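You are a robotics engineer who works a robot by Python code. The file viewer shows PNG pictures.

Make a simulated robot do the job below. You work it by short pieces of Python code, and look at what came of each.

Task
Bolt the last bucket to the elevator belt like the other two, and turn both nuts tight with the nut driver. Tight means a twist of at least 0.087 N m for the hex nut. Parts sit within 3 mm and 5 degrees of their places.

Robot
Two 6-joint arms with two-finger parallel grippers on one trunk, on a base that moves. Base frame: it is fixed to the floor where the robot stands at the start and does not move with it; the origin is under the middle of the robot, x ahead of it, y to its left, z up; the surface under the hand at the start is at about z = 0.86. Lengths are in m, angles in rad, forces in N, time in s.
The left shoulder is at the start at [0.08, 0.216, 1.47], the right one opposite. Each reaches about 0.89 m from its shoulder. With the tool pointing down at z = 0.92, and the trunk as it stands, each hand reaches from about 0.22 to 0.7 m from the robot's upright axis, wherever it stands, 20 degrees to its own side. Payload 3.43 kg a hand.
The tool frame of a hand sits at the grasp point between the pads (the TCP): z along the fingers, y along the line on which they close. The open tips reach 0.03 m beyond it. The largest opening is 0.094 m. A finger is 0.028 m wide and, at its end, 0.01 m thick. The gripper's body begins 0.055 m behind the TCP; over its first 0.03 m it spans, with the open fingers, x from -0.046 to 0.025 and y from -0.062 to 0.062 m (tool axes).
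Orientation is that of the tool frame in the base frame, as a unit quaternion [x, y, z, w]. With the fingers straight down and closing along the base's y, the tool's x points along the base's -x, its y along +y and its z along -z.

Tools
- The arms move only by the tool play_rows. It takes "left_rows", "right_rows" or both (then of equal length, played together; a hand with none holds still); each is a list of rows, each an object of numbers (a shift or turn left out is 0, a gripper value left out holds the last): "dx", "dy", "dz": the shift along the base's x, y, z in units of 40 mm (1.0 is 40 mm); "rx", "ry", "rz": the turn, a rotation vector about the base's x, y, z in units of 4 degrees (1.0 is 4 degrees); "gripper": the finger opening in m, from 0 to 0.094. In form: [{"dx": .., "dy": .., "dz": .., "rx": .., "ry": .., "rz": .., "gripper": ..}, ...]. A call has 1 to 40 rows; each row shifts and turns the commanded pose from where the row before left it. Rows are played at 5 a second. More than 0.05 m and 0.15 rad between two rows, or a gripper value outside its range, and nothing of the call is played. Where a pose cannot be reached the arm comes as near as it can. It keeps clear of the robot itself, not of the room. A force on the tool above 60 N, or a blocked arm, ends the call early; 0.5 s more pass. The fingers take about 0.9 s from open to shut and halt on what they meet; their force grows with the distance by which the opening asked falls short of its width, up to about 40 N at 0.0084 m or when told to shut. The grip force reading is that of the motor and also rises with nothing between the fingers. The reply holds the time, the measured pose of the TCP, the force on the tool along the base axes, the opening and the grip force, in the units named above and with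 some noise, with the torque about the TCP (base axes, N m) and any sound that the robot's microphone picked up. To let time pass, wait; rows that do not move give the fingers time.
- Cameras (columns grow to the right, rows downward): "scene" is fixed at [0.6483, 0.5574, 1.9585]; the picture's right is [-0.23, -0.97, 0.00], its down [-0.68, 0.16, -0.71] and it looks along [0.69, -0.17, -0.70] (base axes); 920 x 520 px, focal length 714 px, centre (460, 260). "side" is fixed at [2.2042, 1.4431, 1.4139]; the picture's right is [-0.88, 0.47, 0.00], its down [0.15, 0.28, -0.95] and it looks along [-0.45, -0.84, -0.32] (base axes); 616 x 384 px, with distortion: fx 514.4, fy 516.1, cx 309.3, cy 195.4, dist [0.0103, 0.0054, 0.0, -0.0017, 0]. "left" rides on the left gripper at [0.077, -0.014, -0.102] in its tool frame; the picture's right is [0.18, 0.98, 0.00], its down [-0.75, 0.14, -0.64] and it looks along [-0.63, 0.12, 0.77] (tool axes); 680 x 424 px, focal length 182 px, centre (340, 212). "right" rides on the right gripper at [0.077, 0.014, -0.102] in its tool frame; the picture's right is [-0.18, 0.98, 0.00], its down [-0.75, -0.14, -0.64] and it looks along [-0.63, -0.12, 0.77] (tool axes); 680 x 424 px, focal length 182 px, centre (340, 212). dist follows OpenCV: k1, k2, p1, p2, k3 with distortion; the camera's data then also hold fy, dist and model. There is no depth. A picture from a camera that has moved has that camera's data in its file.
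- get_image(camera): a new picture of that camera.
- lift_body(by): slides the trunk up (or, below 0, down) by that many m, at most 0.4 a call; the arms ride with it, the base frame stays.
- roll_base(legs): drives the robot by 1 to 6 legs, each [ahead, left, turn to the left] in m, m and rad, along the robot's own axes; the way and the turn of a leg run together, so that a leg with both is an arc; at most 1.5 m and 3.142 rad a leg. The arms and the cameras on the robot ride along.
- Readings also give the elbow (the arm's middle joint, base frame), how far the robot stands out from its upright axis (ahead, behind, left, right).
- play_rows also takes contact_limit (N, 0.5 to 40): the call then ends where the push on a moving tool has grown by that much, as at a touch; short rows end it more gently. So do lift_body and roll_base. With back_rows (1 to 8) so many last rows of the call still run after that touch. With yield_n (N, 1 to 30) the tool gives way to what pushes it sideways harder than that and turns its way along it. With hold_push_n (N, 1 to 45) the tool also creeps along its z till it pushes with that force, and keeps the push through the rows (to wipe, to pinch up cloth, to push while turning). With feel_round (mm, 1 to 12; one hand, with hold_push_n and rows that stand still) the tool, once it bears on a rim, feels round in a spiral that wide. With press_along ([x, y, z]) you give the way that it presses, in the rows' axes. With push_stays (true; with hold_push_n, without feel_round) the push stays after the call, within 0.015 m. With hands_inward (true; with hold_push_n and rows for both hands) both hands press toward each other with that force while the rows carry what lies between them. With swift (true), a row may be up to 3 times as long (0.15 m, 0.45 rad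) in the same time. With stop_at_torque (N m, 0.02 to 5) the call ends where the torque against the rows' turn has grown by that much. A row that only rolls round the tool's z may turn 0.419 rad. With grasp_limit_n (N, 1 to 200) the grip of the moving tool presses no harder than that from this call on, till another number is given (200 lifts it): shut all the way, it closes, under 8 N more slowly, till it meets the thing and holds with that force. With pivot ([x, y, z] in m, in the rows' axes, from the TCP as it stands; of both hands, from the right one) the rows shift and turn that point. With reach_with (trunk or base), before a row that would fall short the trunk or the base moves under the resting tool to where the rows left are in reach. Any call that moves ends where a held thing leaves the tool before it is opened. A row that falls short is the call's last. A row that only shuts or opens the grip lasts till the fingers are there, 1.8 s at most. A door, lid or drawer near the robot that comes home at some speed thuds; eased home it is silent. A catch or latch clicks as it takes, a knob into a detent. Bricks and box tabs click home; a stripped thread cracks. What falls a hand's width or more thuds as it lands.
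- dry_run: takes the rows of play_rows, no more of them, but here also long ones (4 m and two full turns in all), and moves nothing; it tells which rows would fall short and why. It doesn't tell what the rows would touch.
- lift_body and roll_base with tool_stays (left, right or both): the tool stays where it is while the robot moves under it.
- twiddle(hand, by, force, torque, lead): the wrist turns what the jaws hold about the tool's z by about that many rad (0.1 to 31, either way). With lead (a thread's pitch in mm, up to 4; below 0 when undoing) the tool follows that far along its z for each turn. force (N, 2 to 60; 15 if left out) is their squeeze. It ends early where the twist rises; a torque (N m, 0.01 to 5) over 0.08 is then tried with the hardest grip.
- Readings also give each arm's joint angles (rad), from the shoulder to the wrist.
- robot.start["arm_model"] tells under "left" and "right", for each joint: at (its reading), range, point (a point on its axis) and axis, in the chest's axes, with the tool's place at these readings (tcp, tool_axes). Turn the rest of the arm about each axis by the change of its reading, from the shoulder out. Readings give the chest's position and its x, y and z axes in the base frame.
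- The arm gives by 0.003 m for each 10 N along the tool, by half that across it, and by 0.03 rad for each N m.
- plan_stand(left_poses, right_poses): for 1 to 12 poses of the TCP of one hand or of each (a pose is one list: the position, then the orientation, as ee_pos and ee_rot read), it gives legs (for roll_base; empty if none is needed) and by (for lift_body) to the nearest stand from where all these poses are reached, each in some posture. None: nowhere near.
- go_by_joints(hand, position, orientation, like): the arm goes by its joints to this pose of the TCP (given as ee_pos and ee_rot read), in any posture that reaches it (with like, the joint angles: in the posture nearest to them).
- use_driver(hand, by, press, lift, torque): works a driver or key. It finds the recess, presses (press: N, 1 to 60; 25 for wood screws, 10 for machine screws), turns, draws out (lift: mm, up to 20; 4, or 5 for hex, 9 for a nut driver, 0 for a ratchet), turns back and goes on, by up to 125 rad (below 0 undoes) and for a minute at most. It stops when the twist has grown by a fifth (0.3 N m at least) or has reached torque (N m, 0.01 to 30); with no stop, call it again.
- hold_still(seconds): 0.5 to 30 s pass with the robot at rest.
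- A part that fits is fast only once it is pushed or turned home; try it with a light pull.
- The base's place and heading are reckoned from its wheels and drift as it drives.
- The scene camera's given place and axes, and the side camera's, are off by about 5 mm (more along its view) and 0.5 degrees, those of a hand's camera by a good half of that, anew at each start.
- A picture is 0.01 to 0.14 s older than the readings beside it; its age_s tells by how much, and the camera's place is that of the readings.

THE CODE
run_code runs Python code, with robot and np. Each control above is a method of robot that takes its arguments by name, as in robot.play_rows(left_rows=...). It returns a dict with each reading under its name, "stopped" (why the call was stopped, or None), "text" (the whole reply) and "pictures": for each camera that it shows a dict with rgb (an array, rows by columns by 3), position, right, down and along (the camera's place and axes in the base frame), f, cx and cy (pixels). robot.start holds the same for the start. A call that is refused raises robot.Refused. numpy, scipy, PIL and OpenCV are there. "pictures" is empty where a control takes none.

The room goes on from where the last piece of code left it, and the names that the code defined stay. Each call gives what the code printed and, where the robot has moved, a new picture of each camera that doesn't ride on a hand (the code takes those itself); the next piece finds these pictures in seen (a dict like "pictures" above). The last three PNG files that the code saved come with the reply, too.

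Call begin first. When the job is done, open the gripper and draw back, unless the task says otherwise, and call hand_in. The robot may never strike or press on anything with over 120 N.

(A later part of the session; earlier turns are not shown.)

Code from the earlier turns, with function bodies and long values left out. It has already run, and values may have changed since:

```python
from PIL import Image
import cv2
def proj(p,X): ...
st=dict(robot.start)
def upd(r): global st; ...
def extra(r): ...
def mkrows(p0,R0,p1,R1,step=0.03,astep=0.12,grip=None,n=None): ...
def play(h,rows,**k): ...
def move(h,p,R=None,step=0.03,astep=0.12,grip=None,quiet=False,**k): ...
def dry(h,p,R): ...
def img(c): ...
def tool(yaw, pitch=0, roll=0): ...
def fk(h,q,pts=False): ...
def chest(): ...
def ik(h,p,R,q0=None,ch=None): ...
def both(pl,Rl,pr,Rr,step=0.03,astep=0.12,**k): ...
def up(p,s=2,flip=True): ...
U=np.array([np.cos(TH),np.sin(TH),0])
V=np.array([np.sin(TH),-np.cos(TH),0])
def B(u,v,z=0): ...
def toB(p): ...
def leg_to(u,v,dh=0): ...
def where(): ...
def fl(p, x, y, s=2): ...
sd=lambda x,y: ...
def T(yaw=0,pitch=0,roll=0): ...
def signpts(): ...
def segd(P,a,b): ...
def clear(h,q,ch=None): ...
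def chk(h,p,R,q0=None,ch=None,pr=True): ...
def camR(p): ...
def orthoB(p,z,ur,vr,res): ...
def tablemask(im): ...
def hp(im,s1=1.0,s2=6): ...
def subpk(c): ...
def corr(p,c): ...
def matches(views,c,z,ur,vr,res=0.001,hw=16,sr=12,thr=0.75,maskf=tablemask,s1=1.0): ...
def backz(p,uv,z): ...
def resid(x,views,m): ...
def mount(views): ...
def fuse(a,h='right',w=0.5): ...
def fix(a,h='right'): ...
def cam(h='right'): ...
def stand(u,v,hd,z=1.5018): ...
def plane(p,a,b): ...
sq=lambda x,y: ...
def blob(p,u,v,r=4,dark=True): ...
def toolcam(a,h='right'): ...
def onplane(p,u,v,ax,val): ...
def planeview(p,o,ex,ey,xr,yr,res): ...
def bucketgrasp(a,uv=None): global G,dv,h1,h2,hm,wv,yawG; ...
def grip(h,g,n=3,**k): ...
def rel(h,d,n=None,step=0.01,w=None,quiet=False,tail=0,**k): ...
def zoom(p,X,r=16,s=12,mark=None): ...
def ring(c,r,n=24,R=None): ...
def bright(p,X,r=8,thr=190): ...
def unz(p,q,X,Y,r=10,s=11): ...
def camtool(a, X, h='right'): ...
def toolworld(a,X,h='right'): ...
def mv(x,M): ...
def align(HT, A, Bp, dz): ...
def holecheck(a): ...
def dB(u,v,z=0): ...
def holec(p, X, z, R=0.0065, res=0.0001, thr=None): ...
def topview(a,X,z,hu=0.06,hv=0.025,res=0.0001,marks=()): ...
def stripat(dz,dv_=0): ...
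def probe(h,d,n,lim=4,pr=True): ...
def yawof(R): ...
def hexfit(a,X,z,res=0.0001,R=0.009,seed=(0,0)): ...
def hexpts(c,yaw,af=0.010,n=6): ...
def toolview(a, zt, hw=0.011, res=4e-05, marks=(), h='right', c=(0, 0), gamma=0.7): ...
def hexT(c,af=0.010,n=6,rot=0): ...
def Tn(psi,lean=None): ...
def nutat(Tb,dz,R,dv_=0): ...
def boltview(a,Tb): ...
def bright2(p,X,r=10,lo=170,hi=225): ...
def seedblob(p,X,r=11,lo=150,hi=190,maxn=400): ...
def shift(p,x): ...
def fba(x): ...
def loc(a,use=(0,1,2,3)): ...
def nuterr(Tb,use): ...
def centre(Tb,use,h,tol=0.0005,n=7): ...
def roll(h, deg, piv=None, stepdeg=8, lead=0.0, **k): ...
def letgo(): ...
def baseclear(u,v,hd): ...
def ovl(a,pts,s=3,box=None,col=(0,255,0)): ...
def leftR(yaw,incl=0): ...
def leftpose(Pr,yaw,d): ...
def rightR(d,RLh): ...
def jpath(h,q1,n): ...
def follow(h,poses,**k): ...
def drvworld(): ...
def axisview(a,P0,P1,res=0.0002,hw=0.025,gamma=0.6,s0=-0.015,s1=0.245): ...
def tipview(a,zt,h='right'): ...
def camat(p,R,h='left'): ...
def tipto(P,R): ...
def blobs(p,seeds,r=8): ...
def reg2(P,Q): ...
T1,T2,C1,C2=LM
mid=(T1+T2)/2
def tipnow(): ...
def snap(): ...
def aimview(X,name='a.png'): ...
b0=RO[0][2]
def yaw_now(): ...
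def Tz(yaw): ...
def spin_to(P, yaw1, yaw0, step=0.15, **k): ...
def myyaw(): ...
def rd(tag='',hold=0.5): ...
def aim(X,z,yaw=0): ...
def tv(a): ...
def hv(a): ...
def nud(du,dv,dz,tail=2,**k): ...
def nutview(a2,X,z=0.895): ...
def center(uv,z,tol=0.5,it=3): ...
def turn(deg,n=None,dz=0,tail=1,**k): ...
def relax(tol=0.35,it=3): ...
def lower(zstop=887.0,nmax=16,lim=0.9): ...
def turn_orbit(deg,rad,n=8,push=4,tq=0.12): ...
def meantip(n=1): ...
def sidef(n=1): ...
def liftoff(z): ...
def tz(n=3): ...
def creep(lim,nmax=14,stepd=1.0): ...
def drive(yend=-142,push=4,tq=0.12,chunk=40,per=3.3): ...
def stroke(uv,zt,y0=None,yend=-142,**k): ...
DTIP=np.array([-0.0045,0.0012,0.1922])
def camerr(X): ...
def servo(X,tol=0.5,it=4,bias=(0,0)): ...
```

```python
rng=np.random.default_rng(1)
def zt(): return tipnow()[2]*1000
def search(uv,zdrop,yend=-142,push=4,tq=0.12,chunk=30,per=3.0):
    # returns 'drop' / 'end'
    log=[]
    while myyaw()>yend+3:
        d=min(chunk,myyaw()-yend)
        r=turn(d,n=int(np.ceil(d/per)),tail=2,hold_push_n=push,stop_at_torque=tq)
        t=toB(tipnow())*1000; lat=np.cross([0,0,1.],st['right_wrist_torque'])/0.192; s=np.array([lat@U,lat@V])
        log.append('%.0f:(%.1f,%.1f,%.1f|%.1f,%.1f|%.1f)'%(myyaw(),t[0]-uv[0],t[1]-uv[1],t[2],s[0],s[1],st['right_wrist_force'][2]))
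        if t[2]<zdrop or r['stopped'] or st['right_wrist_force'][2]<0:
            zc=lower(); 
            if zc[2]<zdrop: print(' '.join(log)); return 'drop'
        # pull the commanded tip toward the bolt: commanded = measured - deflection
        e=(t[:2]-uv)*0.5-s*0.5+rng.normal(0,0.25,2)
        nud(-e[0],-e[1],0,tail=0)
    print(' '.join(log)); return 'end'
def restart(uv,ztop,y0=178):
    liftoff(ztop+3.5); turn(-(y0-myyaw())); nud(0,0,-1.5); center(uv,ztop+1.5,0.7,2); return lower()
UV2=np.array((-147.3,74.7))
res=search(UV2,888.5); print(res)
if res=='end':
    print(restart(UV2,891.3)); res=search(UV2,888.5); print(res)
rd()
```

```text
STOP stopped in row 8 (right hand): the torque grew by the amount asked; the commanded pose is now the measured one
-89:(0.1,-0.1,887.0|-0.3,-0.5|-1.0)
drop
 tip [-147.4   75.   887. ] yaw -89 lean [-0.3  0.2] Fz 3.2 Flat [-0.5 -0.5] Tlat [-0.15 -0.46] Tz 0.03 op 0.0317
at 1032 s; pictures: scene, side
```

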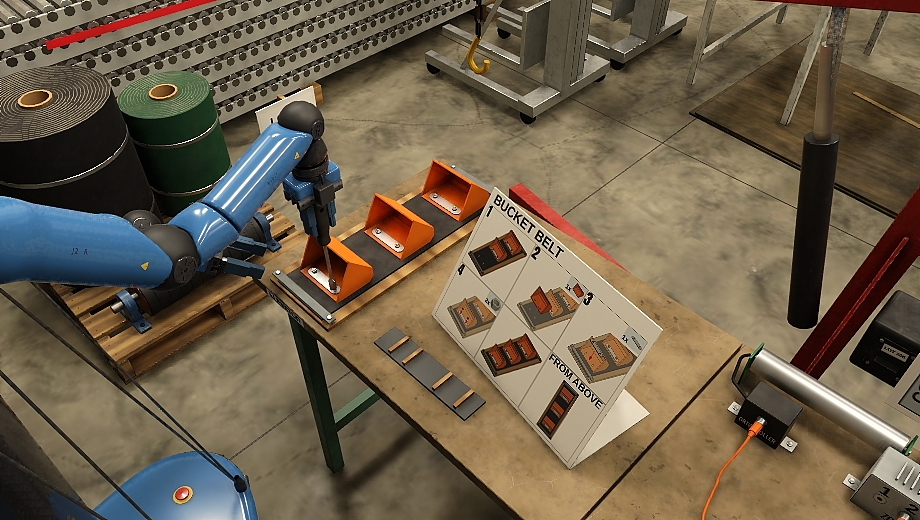

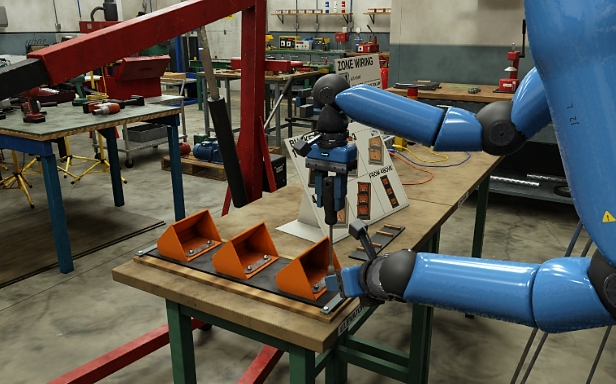

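```python
print(camerr(T2))
def creep(lim,nmax=14,stepd=1.0,yend=-148):
    for i in range(nmax):
        r=turn(stepd,1,tail=1); v=tz(3); print('yaw %.1f'%myyaw(),'Tz',v,'mean %.3f'%np.mean(v),'Fz',st['right_wrist_force'][2],'z %.1f'%(tipnow()[2]*1000),'op',st['right_opening'],'T',st['right_wrist_torque'][:2], [l for l in r['text'].split('\n') if 'sound' in l.lower()] or '')
        if np.mean(v)>lim or myyaw()<yend+stepd: break
nud(0,0,0.6)
creep(0.13,28,2.0)
```

```text
[-0.6159 -0.0997 -9.9304]
yaw -91.1 Tz [0.03, 0.01, 0.04] mean 0.027 Fz 0.8 z 886.5 op 0.0317 T [-0.01, 0.07] 
yaw -93.1 Tz [0.05, 0.05, 0.01] mean 0.037 Fz 1.3 z 886.3 op 0.0317 T [0.02, 0.11] 
yaw -95.0 Tz [0.04, 0.01, 0.02] mean 0.023 Fz 0.8 z 886.3 op 0.0317 T [0.01, -0.01] 
yaw -97.0 Tz [0.06, 0.03, 0.02] mean 0.037 Fz 0.9 z 886.3 op 0.0317 T [0.02, 0.01] 
yaw -99.0 Tz [0.04, 0.06, 0.03] mean 0.043 Fz 3.4 z 886.3 op 0.0317 T [-0.02, -0.02] 
yaw -101.1 Tz [0.03, 0.02, 0.05] mean 0.033 Fz 0.5 z 886.3 op 0.0317 T [0.0, 0.02] 
yaw -103.0 Tz [0.03, -0.02, 0.0] mean 0.003 Fz 0.3 z 886.3 op 0.0317 T [-0.04, -0.01] 
yaw -104.9 Tz [0.02, -0.02, -0.02] mean -0.007 Fz 1.0 z 884.7 op 0.0317 T [0.04, 0.12] 
yaw -106.8 Tz [0.04, 0.02, 0.05] mean 0.037 Fz 0.7 z 884.7 op 0.0317 T [0.02, 0.21] 
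yaw -109.2 Tz [0.0, 0.04, 0.02] mean 0.020 Fz 1.4 z 886.8 op 0.0317 T [-0.13, 0.11] 
yaw -111.0 Tz [0.07, 0.02, 0.04] mean 0.043 Fz 0.8 z 886.3 op 0.0317 T [-0.08, 0.14] 
yaw -113.1 Tz [0.06, 0.07, 0.05] mean 0.060 Fz 2.5 z 886.3 op 0.0317 T [-0.01, 0.05] 
yaw -115.1 Tz [0.05, 0.04, -0.04] mean 0.017 Fz 0.4 z 886.3 op 0.0317 T [0.01, 0.02] 
yaw -117.1 Tz [0.02, 0.04, 0.02] mean 0.027 Fz 2.0 z 886.3 op 0.0317 T [-0.01, 0.0] 
yaw -119.0 Tz [0.04, 0.02, 0.01] mean 0.023 Fz 1.0 z 886.3 op 0.0317 T [-0.02, 0.03] 
yaw -120.9 Tz [0.05, 0.0, 0.06] mean 0.037 Fz 1.2 z 886.3 op 0.0317 T [-0.07, 0.0] 
yaw -122.9 Tz [0.1, 0.09, 0.06] mean 0.083 Fz 0.6 z 885.9 op 0.0317 T [-0.03, 0.08] 
yaw -125.3 Tz [0.06, 0.07, 0.03] mean 0.053 Fz 1.1 z 885.7 op 0.0317 T [-0.03, 0.06] 
yaw -127.1 Tz [0.09, 0.09, 0.05] mean 0.077 Fz 1.3 z 885.7 op 0.0317 T [-0.02, -0.03] 
yaw -129.1 Tz [0.01, 0.05, 0.01] mean 0.023 Fz 0.1 z 886.9 op 0.0317 T [0.05, 0.11] 
yaw -131.1 Tz [0.04, 0.01, 0.09] mean 0.047 Fz 0.3 z 886.6 op 0.0317 T [0.01, 0.09] 
yaw -133.0 Tz [0.04, 0.08, 0.04] mean 0.053 Fz 0.6 z 886.5 op 0.0317 T [0.04, 0.02] 
yaw -135.0 Tz [0.06, 0.03, 0.04] mean 0.043 Fz 1.3 z 886.5 op 0.0317 T [-0.03, 0.02] 
yaw -137.0 Tz [0.06, 0.04, 0.07] mean 0.057 Fz 0.5 z 886.5 op 0.0317 T [-0.03, -0.03] 
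yaw -139.2 Tz [0.11, 0.1, 0.07] mean 0.093 Fz -0.5 z 886.4 op 0.0317 T [-0.03, -0.02] 
yaw -140.8 Tz [0.04, 0.1, 0.06] mean 0.067 Fz 0.2 z 886.4 op 0.0317 T [-0.01, -0.01] 
yaw -143.3 Tz [0.02, 0.08, 0.02] mean 0.040 Fz 0.0 z 887.4 op 0.0317 T [0.01, 0.01] 
yaw -144.9 Tz [0.11, 0.12, 0.1] mean 0.110 Fz 0.3 z 885.7 op 0.0317 T [-0.02, 0.11]
at 1089 s; pictures: scene, side
```

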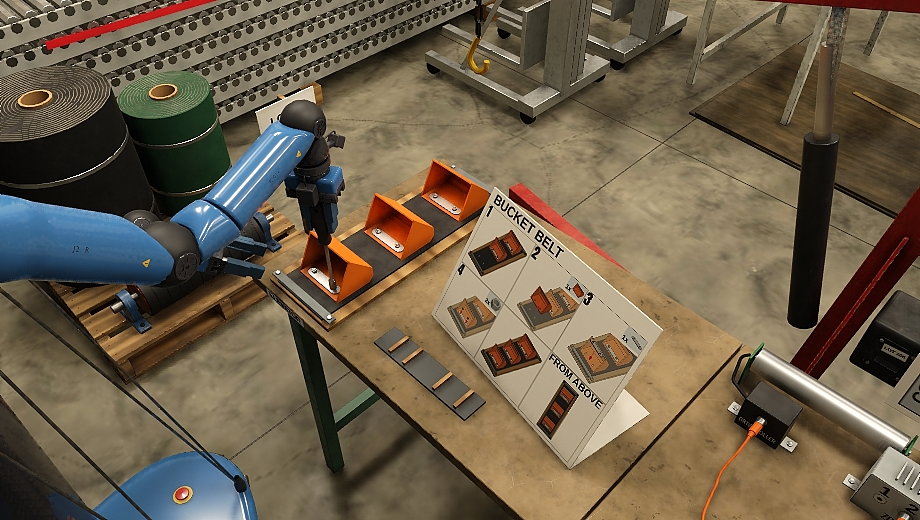

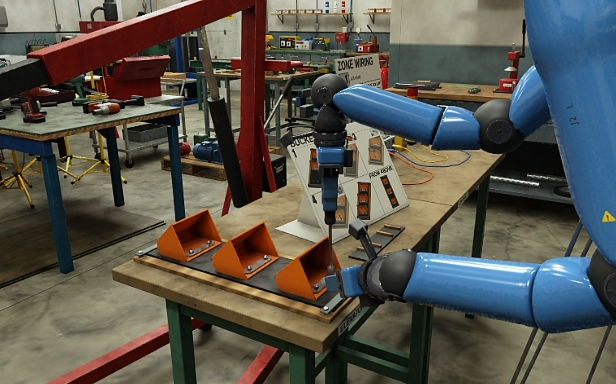

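```python
def rock(uv,zdrop,amp=5,push=4,tries=10):
    y0=myyaw()
    offs=[(0,0),(0.8,0),(0,0.8),(-0.8,0),(0,-0.8),(0.9,0.9),(-0.9,0.9),(-0.9,-0.9),(0.9,-0.9),(0,0)]
    for j in range(tries):
        t=toB(tipnow())*1000; lat=np.cross([0,0,1.],st['right_wrist_torque'])/0.192; s=np.array([lat@U,lat@V])
        e=(t[:2]-uv-offs[j%10])*0.7-s*0.6; d=dB(-e[0],-e[1],0)/40
        seq=[1,-1,-1,1,1,-1,-1,1]
        rows=[{'rz':amp*k/4} for k in seq]+[{}]*2
        rows[0].update(dx=float(d[0]),dy=float(d[1]))
        r=upd(robot.play_rows(right_rows=rows,pivot=[float(x) for x in Tz(myyaw()).apply(DTIP)],hold_push_n=push))
        rd(j,0)
        if zt()<zdrop or st['right_wrist_force'][2]<0:
            zc=lower()
            if zc[2]<zdrop: return 'drop'
    return 'none'
turn(-2,1); print(restart(UV2,891.3,38)); rd('touch',0)
if zt()>888.5: print(rock(UV2,888.5))
```

```text
[-146.9442   76.6304  891.6258]
touch tip [-146.9   76.6  891.6] yaw 38 lean [ 0.4 -0.1] Fz 3.0 Flat [ 1.1 -0.7] Tlat [-0.12 -0.2 ] Tz 0.02 op 0.0317
0 tip [-146.8   75.   890.3] yaw 38 lean [ 0.4 -0.1] Fz 2.9 Flat [-0.8  0.4] Tlat [-0.22  0.35] Tz 0.03 op 0.0317
1 tip [-147.3   74.2  885.6] yaw 38 lean [ 0.2 -0.2] Fz 2.5 Flat [-0.1  0. ] Tlat [-0.09 -0.36] Tz 0.04 op 0.0317
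drop
at 1111 s; pictures: scene, side
```

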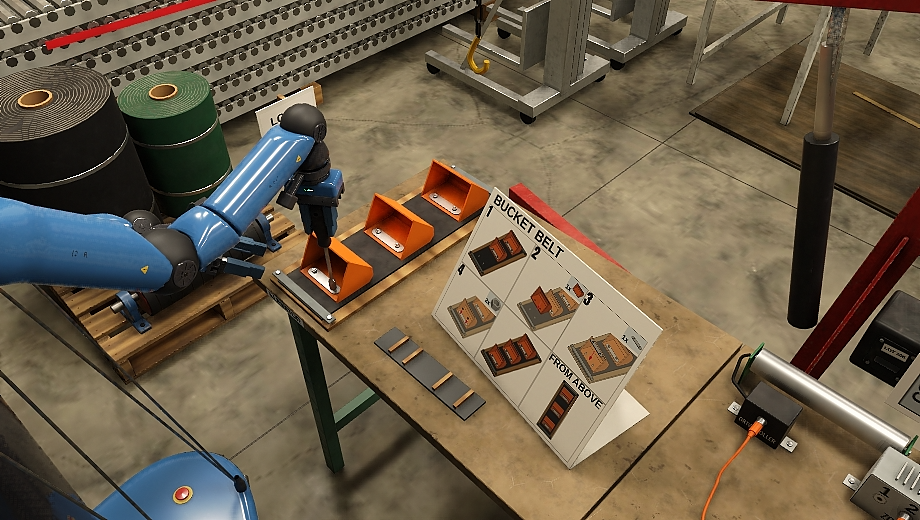

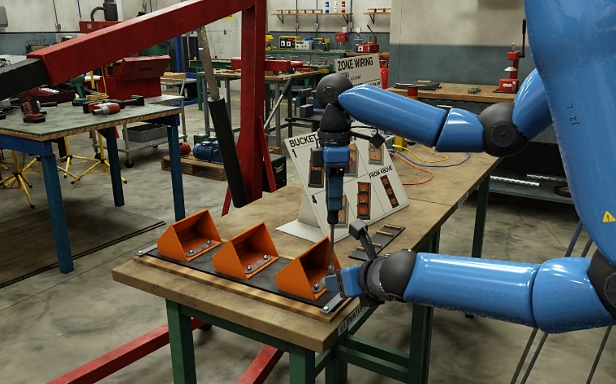

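```python
def creep(lim,nmax=14,stepd=1.0,yend=-146,need=2):
    hits=0
    for i in range(nmax):
        r=turn(stepd,2,tail=0); v0=st['right_wrist_torque'][2]; v=tz(3); print('yaw %.1f'%myyaw(),'Tz',v0,v,'mean %.3f'%np.mean(v),'Fz',st['right_wrist_force'][2],'z %.1f'%zt(),'op',st['right_opening'],'T',st['right_wrist_torque'][:2], [l for l in r['text'].split('\n') if 'sound' in l.lower()] or '')
        hits+=np.mean(v)>lim
        if hits>=need or np.mean(v)>lim+0.05 or myyaw()<yend+stepd: break
        lat=np.cross([0,0,1.],st['right_wrist_torque'])/0.192; s=np.array([lat@U,lat@V])
        if np.linalg.norm(s)>0.7: nud(*np.clip(s*0.6,-1.5,1.5),0,tail=0)
rd(); nud(0,0,1.2); rd()
creep(0.15,35,3.0)
```

```text
tip [-147.3   74.4  885.6] yaw 38 lean [ 0.1 -0.1] Fz 3.8 Flat [-0.8  0.5] Tlat [-0.2  -0.37] Tz 0.01 op 0.0317
 tip [-147.3   74.5  885.6] yaw 38 lean [ 0.1 -0.1] Fz 2.3 Flat [0.4 0.1] Tlat [-0.09 -0.05] Tz -0.01 op 0.0317
yaw 35.1 Tz 0.22 [0.12, 0.02, 0.01] mean 0.050 Fz 0.9 z 887.2 op 0.0317 T [-0.01, -0.09] 
yaw 32.2 Tz 0.23 [0.08, 0.1, 0.09] mean 0.090 Fz 0.2 z 886.7 op 0.0317 T [-0.11, -0.03] 
yaw 29.3 Tz 0.22 [0.08, 0.06, 0.0] mean 0.047 Fz 3.9 z 886.7 op 0.0317 T [0.11, 0.03] 
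yaw 26.0 Tz 0.26 [0.06, 0.02, 0.03] mean 0.037 Fz 4.2 z 885.8 op 0.0317 T [0.03, 0.02] 
yaw 23.1 Tz 0.24 [0.05, 0.01, -0.01] mean 0.017 Fz 3.8 z 885.8 op 0.0317 T [0.03, 0.04] 
yaw 20.3 Tz 0.25 [0.08, 0.06, 0.05] mean 0.063 Fz 1.6 z 885.8 op 0.0317 T [0.07, -0.02] 
yaw 17.2 Tz 0.26 [0.08, 0.16, 0.09] mean 0.110 Fz 0.7 z 886.7 op 0.0317 T [-0.12, 0.05] 
yaw 14.2 Tz 0.22 [0.12, 0.06, 0.1] mean 0.093 Fz 1.4 z 886.0 op 0.0317 T [-0.03, 0.05] 
yaw 11.4 Tz 0.21 [0.11, 0.09, 0.07] mean 0.090 Fz 3.5 z 886.0 op 0.0317 T [0.06, -0.02] 
yaw 8.2 Tz 0.28 [0.11, 0.13, 0.11] mean 0.117 Fz 2.7 z 886.0 op 0.0317 T [0.0, -0.01] 
yaw 5.1 Tz 0.24 [0.21, 0.17, 0.03] mean 0.137 Fz 0.8 z 887.5 op 0.0317 T [0.06, -0.13] 
yaw 2.1 Tz 0.18 [0.11, 0.06, 0.05] mean 0.073 Fz -0.2 z 886.3 op 0.0317 T [0.03, 0.0] 
yaw -0.8 Tz 0.25 [0.11, 0.07, 0.03] mean 0.070 Fz 0.5 z 886.3 op 0.0317 T [0.02, -0.01] 
yaw -4.0 Tz 0.27 [0.11, 0.05, 0.04] mean 0.067 Fz 0.8 z 886.3 op 0.0317 T [0.0, -0.02] 
yaw -6.7 Tz 0.37 [0.15, 0.15, 0.11] mean 0.137 Fz 0.6 z 887.1 op 0.0317 T [-0.06, -0.02] 
yaw -9.6 Tz 0.29 [0.19, 0.15, 0.01] mean 0.117 Fz 0.4 z 887.1 op 0.0317 T [-0.1, 0.03] 
yaw -12.8 Tz 0.3 [0.05, 0.06, 0.13] mean 0.080 Fz 1.4 z 887.0 op 0.0317 T [-0.02, 0.02] 
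yaw -15.7 Tz 0.29 [0.13, 0.07, 0.16] mean 0.120 Fz 0.5 z 885.6 op 0.0317 T [0.03, 0.04] 
yaw -18.7 Tz 0.28 [0.22, 0.17, 0.16] mean 0.183 Fz 2.1 z 887.6 op 0.0317 T [0.08, 0.04] 
yaw -21.6 Tz 0.35 [0.15, 0.07, 0.1] mean 0.107 Fz 0.3 z 887.6 op 0.0317 T [0.11, -0.1] 
yaw -25.0 Tz 0.39 [0.12, 0.13, 0.09] mean 0.113 Fz 1.3 z 886.5 op 0.0317 T [-0.13, -0.02] 
yaw -27.9 Tz 0.35 [0.12, 0.07, 0.02] mean 0.070 Fz 0.9 z 887.2 op 0.0317 T [-0.12, 0.01] 
yaw -30.6 Tz 0.28 [0.23, 0.06, 0.16] mean 0.150 Fz 1.2 z 886.7 op 0.0317 T [-0.22, -0.01]
at 1164 s; pictures: scene, side
```

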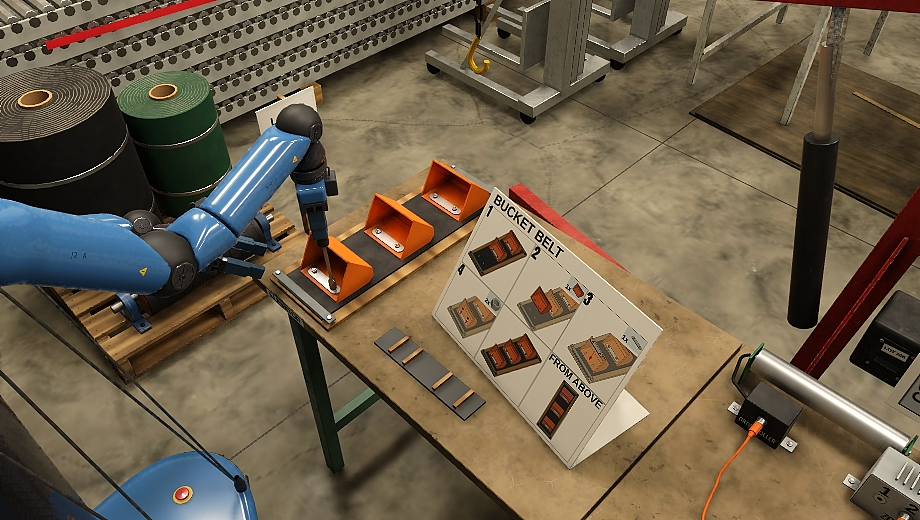

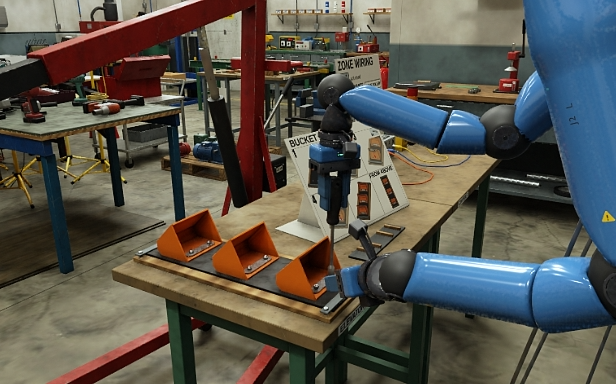

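```python
print([k for k in st.keys()])
turn(-1.5,1); print(tz(2)); liftoff(901); aim(T2,0.903,myyaw()); aim(mid,0.903,0); aim(mid,0.891,0); rd()
a=cam('right'); b=cam('left'); a2=loc(a,(2,3)); print(a2.get('lm'))
Image.fromarray(np.hstack([tv(a),cv2.resize(nutview(a2,T2,0.891),(500,500)),cv2.resize(nutview(a2,T1,0.895),(500,500))])).save('a.png')
Image.fromarray(np.hstack([zoom(b0,mid,40,8)[120:520],zoom(b,proj(b0,mid)[0],40,8)[120:520]])).save('b.png')
```

```text
['stopped', 'text', 'time', 'left_ee_pos', 'left_ee_rot', 'left_wrist_force', 'left_wrist_torque', 'left_opening', 'left_gripper_force', 'left_joint angles', 'left_elbow', 'right_ee_pos', 'right_ee_rot', 'right_wrist_force', 'right_wrist_torque', 'right_opening', 'right_gripper_force', 'right_joint angles', 'right_elbow', 'trunk travel left (down, up)', 'robot x, y, heading', 'stands out', 'chest position', 'chest axes', 'pictures', 'arm_model', "left joints allow a turn about the tool's z of", "right joints allow a turn about the tool's z of", 'taken', 'left_mean force', 'right_mean force', 'stopped in row 6 (right hand)', 'stopped in row 4 (right hand)', 'stopped in row 27 (right hand)', 'stopped in row 5 (right hand)', 'right hand out of reach, approached as far as the arm can', 'left hand out of reach, approached as far as the arm can', 'stopped in row 17 (right hand)', 'turned', 'stopped in row 13 (right hand)', 'stopped in row 9 (right hand)', 'stopped in row 8 (right hand)']
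[0.05, 0.02]
 tip [-117.2   75.3  889.6] yaw 0 lean [ 0.  -0.2] Fz -0.7 Flat [ 0.2 -0.3] Tlat [-0.03  0.04] Tz 0.01 op 0.0317
([2, 3], array([ 0. , -0.3,  0. ]), np.float64(0.06))
at 1175 s; pictures: scene, side, a.png, b.png
```

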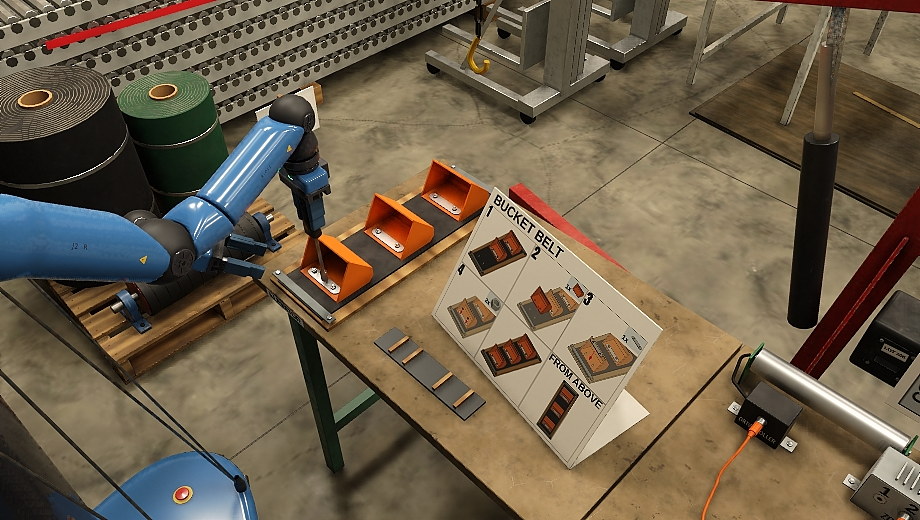

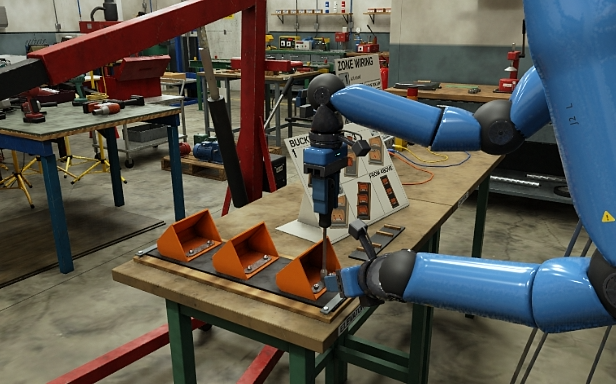

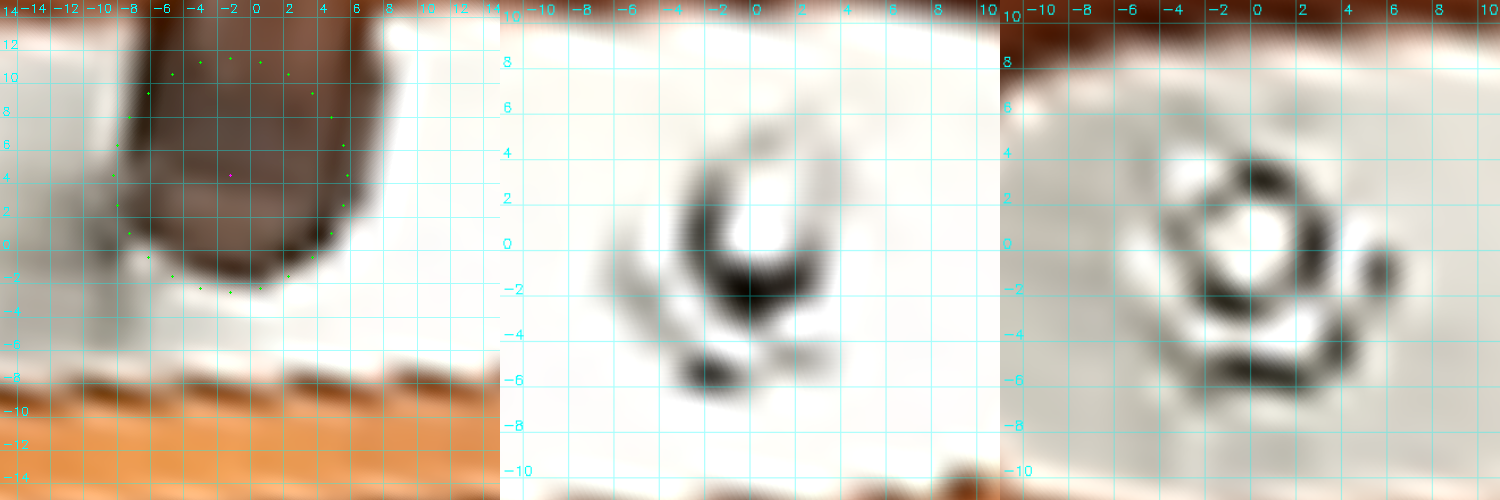

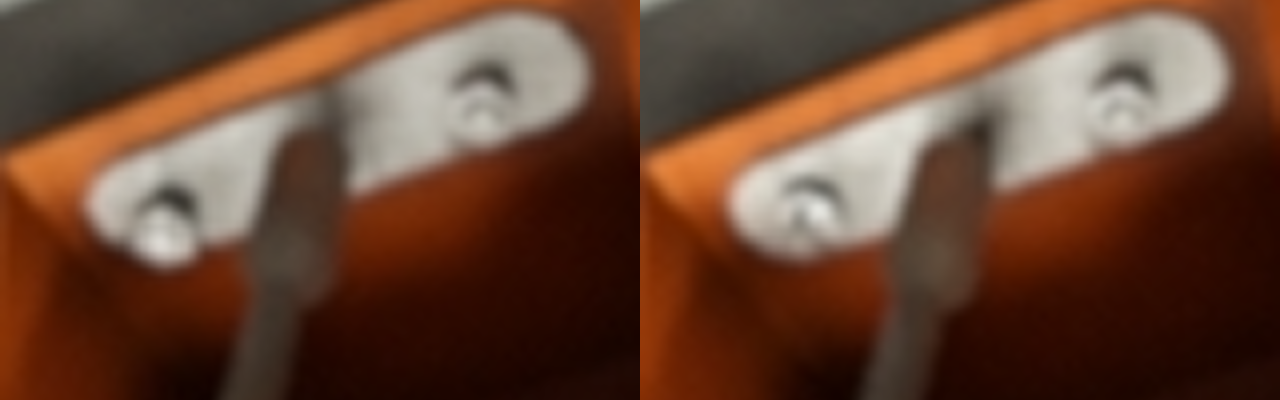

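```python
DTIP=np.array([-0.0047,0.0009,0.1922])
UV1=UV2+(toB(T1)-toB(T2))[:2]*1000; print(UV1)
aim(mid,0.903); aim(T1,0.903); nud(0,0,-2); nud(0,0,-2); servo(T1,bias=(0,0)); rd()
a,a2,b,tp=aimview(T1)
```

```text
[-83.3428  72.39  ]
   cam err [-0.8  0.5]
   cam err [-0.8  0.5]
   cam err [ 0.4 -0.3]
 tip [-84.   71.  899.2] yaw 0 lean [ 0.  -0.2] Fz -1.6 Flat [ 0.6 -0.2] Tlat [0.03 0.14] Tz 0.04 op 0.0317
([2, 3], array([ 0.4, -0.4,  0.2]), np.float64(0.1))
tip by camera [-0.0836  0.0727  0.8988] by readings [-0.084   0.071   0.8992] err mm [ 0.4 -0.2  2. ]
at 1181 s; pictures: scene, side, a.png
```

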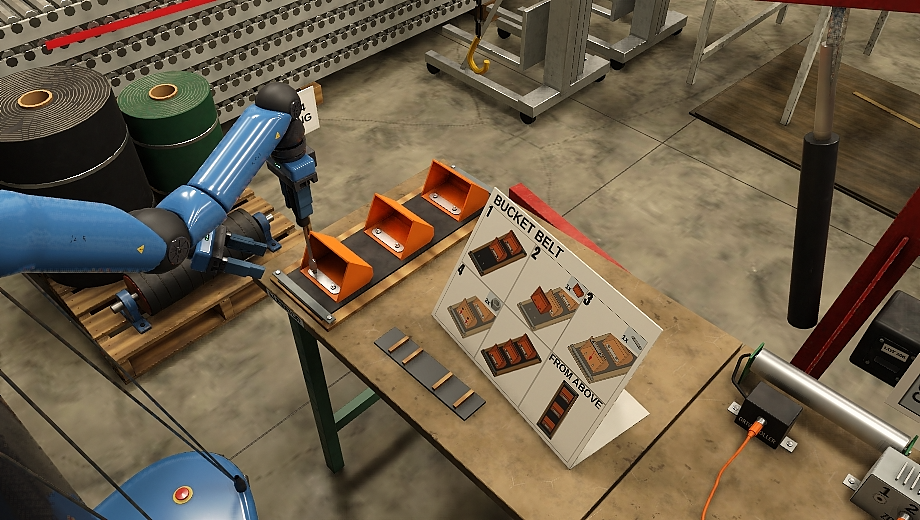

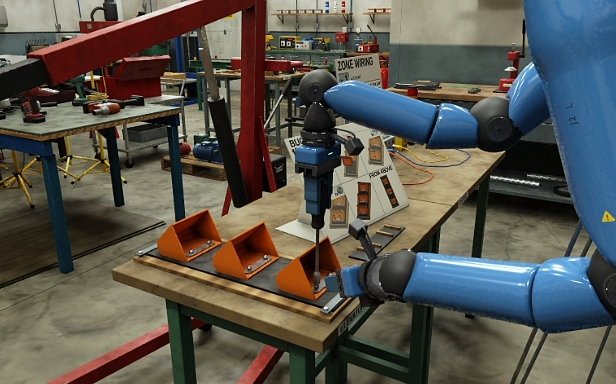

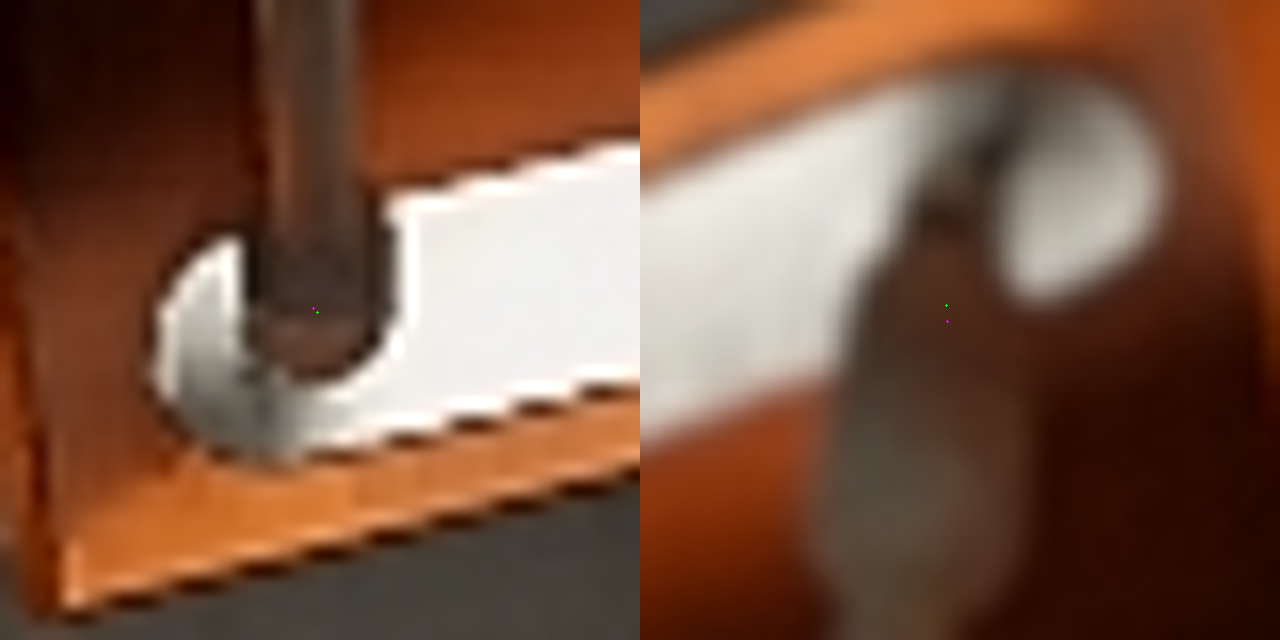

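```python
UV1=np.array([-83.6,72.1])
def runon(yend=-138,push=3,tq=0.12,chunk=45,per=3.5):
    while myyaw()>yend+3:
        d=min(chunk,myyaw()-yend)
        r=turn(d,n=int(np.ceil(d/per)),tail=0,hold_push_n=push,stop_at_torque=tq); rd(' on',0)
        if r['stopped'] or st['right_wrist_torque'][2]>0.1: return 'twist'
        lat=np.cross([0,0,1.],st['right_wrist_torque'])/0.192; s=np.array([lat@U,lat@V])
        if np.linalg.norm(s)>0.6: nud(*np.clip(s*0.7,-1.5,1.5),0,tail=0)
    return 'end'
zc=restart(UV1,894.5,183); rd('touch',0)
res=search(UV1,zc[2]-3,yend=-138); print(res)
if res=='drop': print(runon())
```

```text
touch tip [-82.5  72.6 894.8] yaw 182 lean [-0.1 -0.1] Fz 2.4 Flat [0.1 0.1] Tlat [-0.17 -0.41] Tz 0.01 op 0.0317
153:(-0.0,1.2,894.8|-0.5,0.4|4.3) 123:(0.2,0.3,894.7|0.0,0.6|3.3) 93:(0.3,0.5,894.0|0.0,0.0|3.6) 63:(-1.1,-0.8,894.2|0.2,0.2|4.2) 33:(-0.2,-0.3,895.3|-0.2,-0.4|2.6) 2:(0.3,-0.6,893.2|-0.2,-0.5|3.1) -27:(0.0,0.3,895.1|0.1,-0.0|3.7) -57:(0.6,-1.1,893.4|0.1,0.1|2.8) -88:(-0.3,-0.2,893.7|-0.0,0.2|3.2) -117:(1.2,0.2,893.5|0.3,0.0|2.0) -139:(1.2,1.8,894.1|0.9,0.1|3.0)
end
at 1223 s; pictures: scene, side
```

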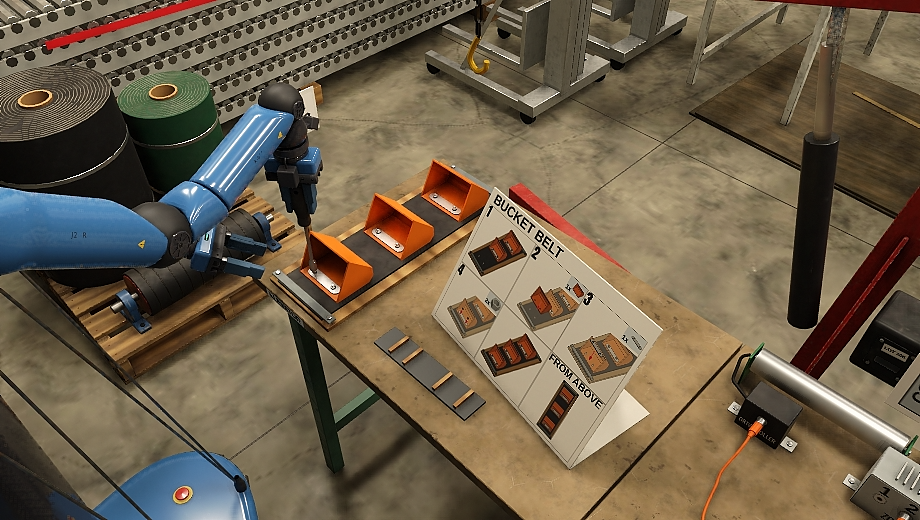

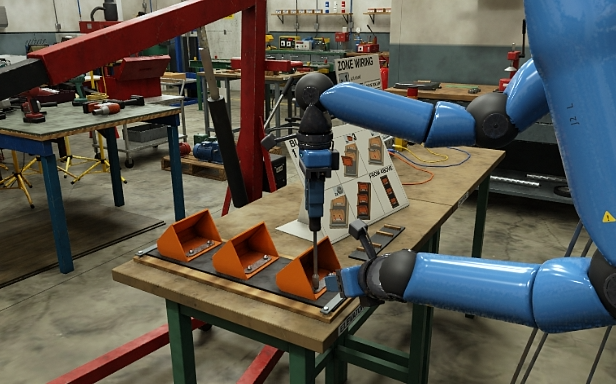

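```python
ztop=893.8
for k in range(2):
    zc=restart(UV1,ztop,183); rd('touch',0)
    res='drop' if zc[2]<888.5 else search(UV1,889,yend=-138); print(res)
    if res=='drop':
        res=runon(); print(res)
        if res=='twist': break
    ztop-=0.9
```

```text
touch tip [-84.7  70.7 894.3] yaw 183 lean [-0.2  0.1] Fz 3.4 Flat [-0.1 -1. ] Tlat [-0.39  0.43] Tz -0.01 op 0.0317
153:(0.8,-1.4,893.6|0.5,0.2|2.1) 124:(0.8,0.5,893.7|0.6,0.2|1.6) 93:(0.4,0.9,893.8|0.5,0.1|3.4) 63:(0.3,-0.2,894.8|-0.2,0.4|4.0) 33:(-0.4,-0.5,893.3|0.2,-0.1|-0.1) 4:(-0.5,-0.1,893.7|0.4,-0.5|2.9) -27:(-0.7,-2.2,892.0|0.2,-0.4|3.6) -57:(0.6,-0.5,893.6|0.4,-0.6|3.0) -87:(1.6,-0.5,892.9|0.2,-0.4|4.1) -116:(-1.2,-0.9,893.4|0.4,-0.5|3.3) -138:(-0.2,-0.4,893.7|-0.2,0.1|2.4)
end
touch tip [-85.3  71.4 886.3] yaw 183 lean [ 0.  -0.2] Fz 0.7 Flat [-0.2 -1.9] Tlat [ 0.44 -1.32] Tz 0.01 op 0.0317
drop
 on tip [-84.8  71.8 886. ] yaw 138 lean [ 0.1 -0. ] Fz 2.7 Flat [ 0.5 -2. ] Tlat [ 0.35 -2.17] Tz 0.02 op 0.0317
 on tip [-84.4  70.4 886.8] yaw 93 lean [0.2 0.2] Fz 1.1 Flat [ 0.8 -1.3] Tlat [ 0.96 -1.55] Tz 0.01 op 0.0317
 on tip [-83.1  70.9 886.1] yaw 48 lean [0.3 0.2] Fz 2.7 Flat [1.5 0.1] Tlat [ 1.26 -0.45] Tz -0.02 op 0.0317
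 on tip [-82.   73.4 886.7] yaw 3 lean [0.3 0.5] Fz 2.8 Flat [ 1.5 -0.1] Tlat [0.54 0.02] Tz 0.02 op 0.0317
 on tip [-82.   73.5 887.1] yaw -42 lean [-0.1  0.4] Fz 1.3 Flat [0.9 1.2] Tlat [0.79 0.61] Tz 0.06 op 0.0317
 on tip [-83.8  72.5 886.4] yaw -87 lean [-0.1  0.7] Fz 2.9 Flat [-0.9  0.4] Tlat [-0.09  1.04] Tz -0.01 op 0.0317
 on tip [-85.1  73.3 886.6] yaw -132 lean [-0.1  0.3] Fz 0.9 Flat [-0.3  0.7] Tlat [-0.68  0.31] Tz 0.01 op 0.0317
 on tip [-84.2  72.2 887. ] yaw -138 lean [-0.4 -0.2] Fz 4.1 Flat [-0.6 -0. ] Tlat [-0.59 -0.43] Tz 0.02 op 0.0317
end
at 1322 s; pictures: scene, side
```

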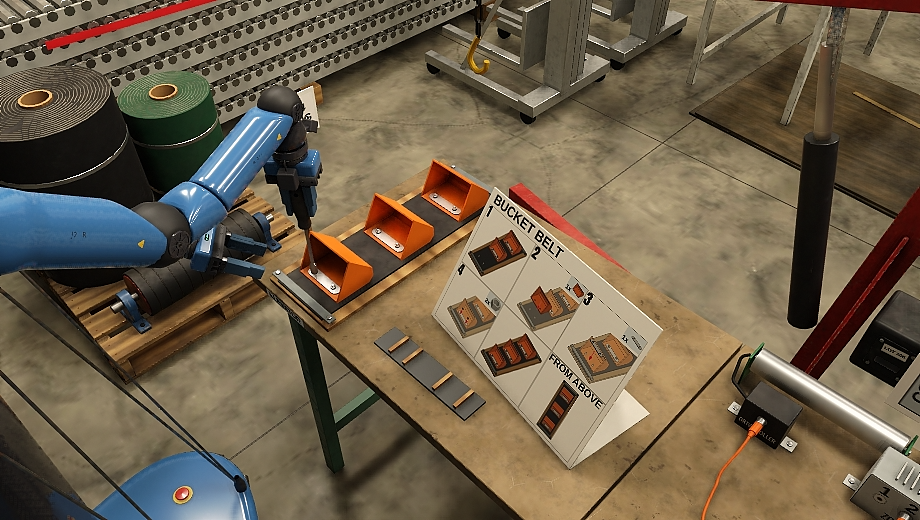

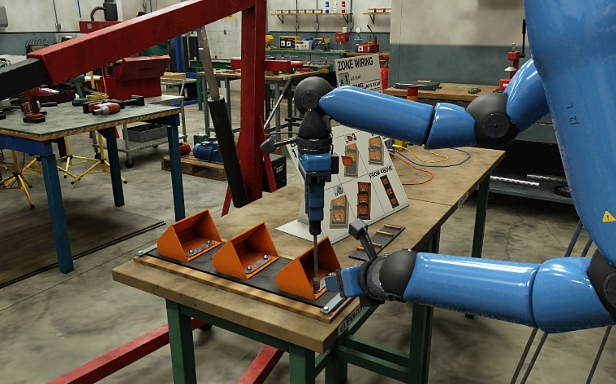

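```python
DTIP_cam=DTIP.copy()
D=np.array([[183,-85.3,71.4],[138,-84.8,71.8],[93,-84.4,70.4],[48,-83.1,70.9],[3,-82,73.4],[-42,-82,73.5],[-87,-83.8,72.5],[-132,-85.1,73.3],[-138,-84.2,72.2]])
A=[];bb=[]
for y,u,v in D:
    M=Tz(y).as_matrix()[:,:2]; A+= [np.r_[1,0,U@M],np.r_[0,1,V@M]]; bb+=[u,v]
x=np.linalg.lstsq(np.array(A),np.array(bb),rcond=None)[0]; print(x)
DTIP=DTIP-np.r_[x[2:]*0.85/1000,0]; UV1=x[:2]; print(DTIP)
def camerr(X):
    a=cam('right'); a2=loc(a,(2,3)); tp=toolworld(a2,DTIP_cam)[0]
    return (toB(tp)-toB(X))*1000
y0=myyaw()+302
zc=restart(UV1,892.3,y0); rd('touch',0)
res='drop' if zc[2]<888.5 else rock(UV1,888.7,amp=4,tries=6); print(res)
if res=='none': res=search(UV1,888.7,yend=-138); print(res)
if res=='drop': print(runon())
```

```text
[-83.735   72.0663  -0.1292   1.3438]
[-0.0046 -0.0002  0.1922]
touch tip [-82.5  71.7 892.1] yaw 164 lean [ 0.1 -0. ] Fz 1.0 Flat [0.3 0.7] Tlat [-0.02 -0.07] Tz -0.02 op 0.0317
0 tip [-83.1  71.  892. ] yaw 164 lean [-0.  -0.1] Fz 4.1 Flat [0.3 0.4] Tlat [0.18 0.11] Tz 0.01 op 0.0317
1 tip [-83.1  70.3 892. ] yaw 164 lean [ 0.2 -0.2] Fz 3.3 Flat [-1.4 -0.6] Tlat [ 0.03 -0.04] Tz 0.00 op 0.0317
2 tip [-82.5  71.6 886.1] yaw 164 lean [ 0.4 -0.3] Fz 2.8 Flat [ 0.1 -0.4] Tlat [ 0.37 -0.51] Tz -0.05 op 0.0317
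drop
 on tip [-83.5  72.1 886.5] yaw 119 lean [-0.1 -0.1] Fz 3.3 Flat [-0.6  0.4] Tlat [-0.08 -0.47] Tz 0.06 op 0.0317
 on tip [-82.5  72.9 885.7] yaw 74 lean [ 0.3 -0.1] Fz 3.1 Flat [ 1.1 -0.8] Tlat [ 0.03 -0.65] Tz 0.01 op 0.0317
 on tip [-83.5  73.2 887. ] yaw 29 lean [ 0.3 -0.2] Fz 0.2 Flat [-0.  -0.1] Tlat [ 0.36 -0.39] Tz 0.06 op 0.0317
 on tip [-84.9  71.9 886.8] yaw -16 lean [-0.1 -0.1] Fz -0.3 Flat [ 0.9 -1. ] Tlat [ 0.28 -0.26] Tz 0.03 op 0.0317
 on tip [-84.5  71.8 885.4] yaw -61 lean [ 0.3 -0.1] Fz 0.6 Flat [ 0.7 -1.2] Tlat [ 0.72 -0.47] Tz 0.02 op 0.0317
 on tip [-83.7  71.6 886. ] yaw -106 lean [ 0.  -0.1] Fz 2.0 Flat [0.2 1. ] Tlat [-0.08  0.13] Tz 0.02 op 0.0317
 on tip [-82.2  71.6 886.1] yaw -138 lean [0.1 0.1] Fz 1.4 Flat [-0.6  0.2] Tlat [-0.21  0.24] Tz 0.01 op 0.0317
end
at 1370 s; pictures: scene, side
```

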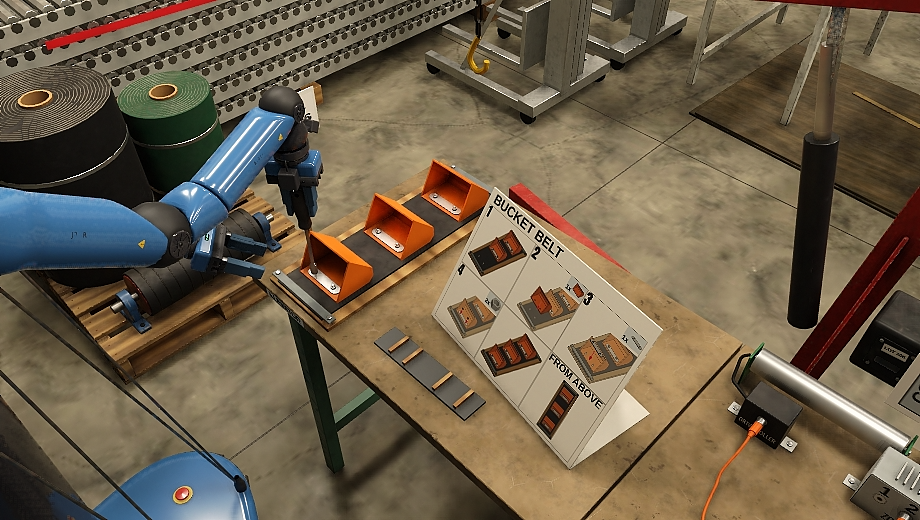

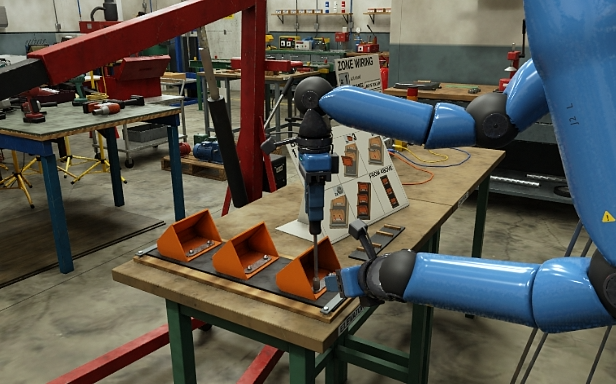

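```python
y0=myyaw()+302
zc=restart(UV1,891.5,y0); rd('touch',0)
res='drop' if zc[2]<888.5 else rock(UV1,888.5,amp=4,tries=8); print(res)
if res=='none': res=search(UV1,888.5,yend=-138); print(res)
if res=='drop': print(runon(chunk=30,per=3))
```

```text
touch tip [-83.3  73.  885.9] yaw 164 lean [ 0.  -0.3] Fz -0.9 Flat [-0.6  0.1] Tlat [-0.03 -0.45] Tz -0.01 op 0.0317
drop
 on tip [-83.6  72.7 886.7] yaw 134 lean [0. 0.] Fz 1.8 Flat [ 0.2 -0.1] Tlat [-0.22 -0.14] Tz 0.07 op 0.0317
 on tip [-83.9  72.  887.4] yaw 104 lean [ 0.2 -0.1] Fz 0.3 Flat [-0.4 -0. ] Tlat [-0.11 -0.13] Tz 0.02 op 0.0317
 on tip [-83.7  73.3 886. ] yaw 74 lean [-0.   0.1] Fz 3.4 Flat [-0.3  0.2] Tlat [ 0.01 -0.12] Tz 0.03 op 0.0317
 on tip [-83.3  71.9 886.9] yaw 44 lean [0. 0.] Fz 2.1 Flat [ 0.9 -0.3] Tlat [ 0.03 -0.04] Tz 0.01 op 0.0317
 on tip [-84.6  73.1 886.2] yaw 14 lean [-0.1  0.1] Fz 1.1 Flat [ 0.5 -0.3] Tlat [-0.17 -0.23] Tz 0.12 op 0.0317
twist
at 1401 s; pictures: scene, side
```

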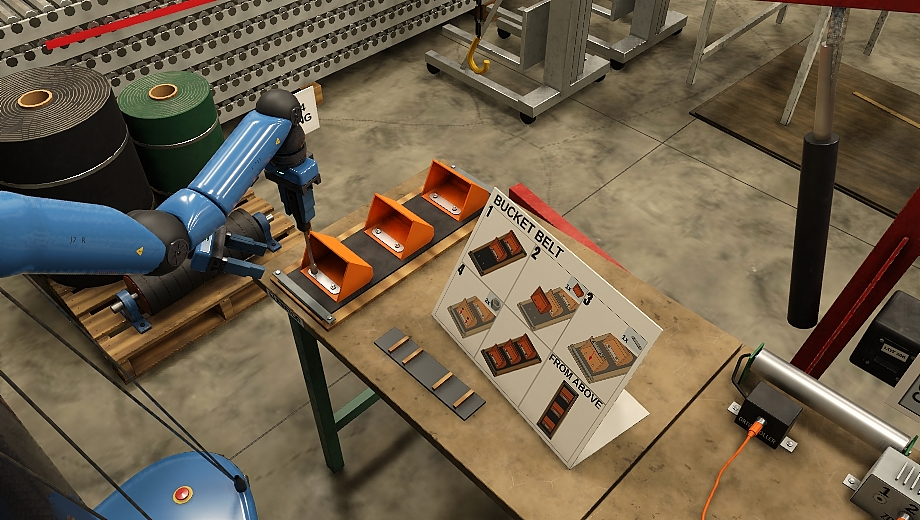

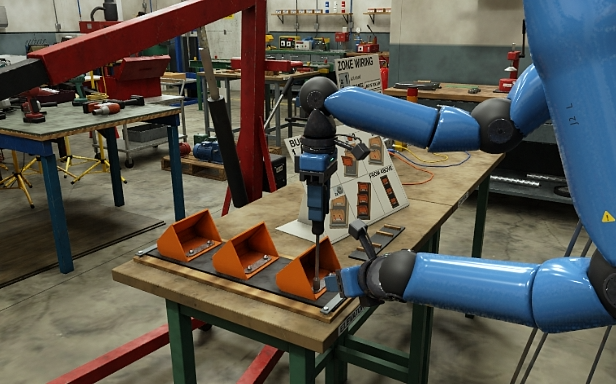

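```python
def sounds(r): return [l for l in r['text'].split('\n') if not l.startswith(('time','left_','right_','trunk travel','robot x','stands out','chest','right joints','left joints'))]
for i in range(12):
    slow=i%2
    r=turn(3,12 if slow else 2,tail=0); v0=st['right_wrist_torque'][2]; v=tz(1)
    print('yaw %.1f'%myyaw(),'slow' if slow else 'fast','Tz',v0,v,'Fz',st['right_wrist_force'][2],'z %.1f'%zt(),'T',st['right_wrist_torque'][:2],sounds(r) or '')
    if v0>0.27: break
```

```text
yaw 11.1 fast Tz 0.11 [0.03] Fz 0.8 z 886.2 T [0.01, 0.06] 
yaw 8.0 slow Tz 0.11 [0.04] Fz 1.1 z 886.0 T [0.01, 0.01] 
yaw 4.9 fast Tz 0.06 [0.04] Fz 1.7 z 886.8 T [0.01, 0.11] 
yaw 2.0 slow Tz 0.08 [0.06] Fz 1.8 z 886.3 T [0.07, -0.01] 
yaw -1.1 fast Tz 0.09 [0.0] Fz 2.2 z 886.2 T [0.11, 0.13] 
yaw -3.9 slow Tz 0.04 [0.01] Fz 1.6 z 886.3 T [0.06, -0.03] 
yaw -7.0 fast Tz 0.13 [0.05] Fz 1.5 z 886.3 T [0.03, 0.03] 
yaw -10.1 slow Tz 0.07 [0.02] Fz 0.4 z 886.2 T [0.03, 0.04] 
yaw -13.0 fast Tz 0.16 [0.07] Fz 1.3 z 887.1 T [-0.01, 0.0] 
yaw -15.8 slow Tz 0.08 [0.02] Fz 0.4 z 886.7 T [0.11, 0.01] 
yaw -18.8 fast Tz 0.12 [0.07] Fz 2.1 z 885.5 T [0.11, 0.0] 
yaw -22.0 slow Tz 0.11 [0.03] Fz 3.2 z 885.5 T [0.04, 0.04]
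at 1427 s; pictures: scene, side
```

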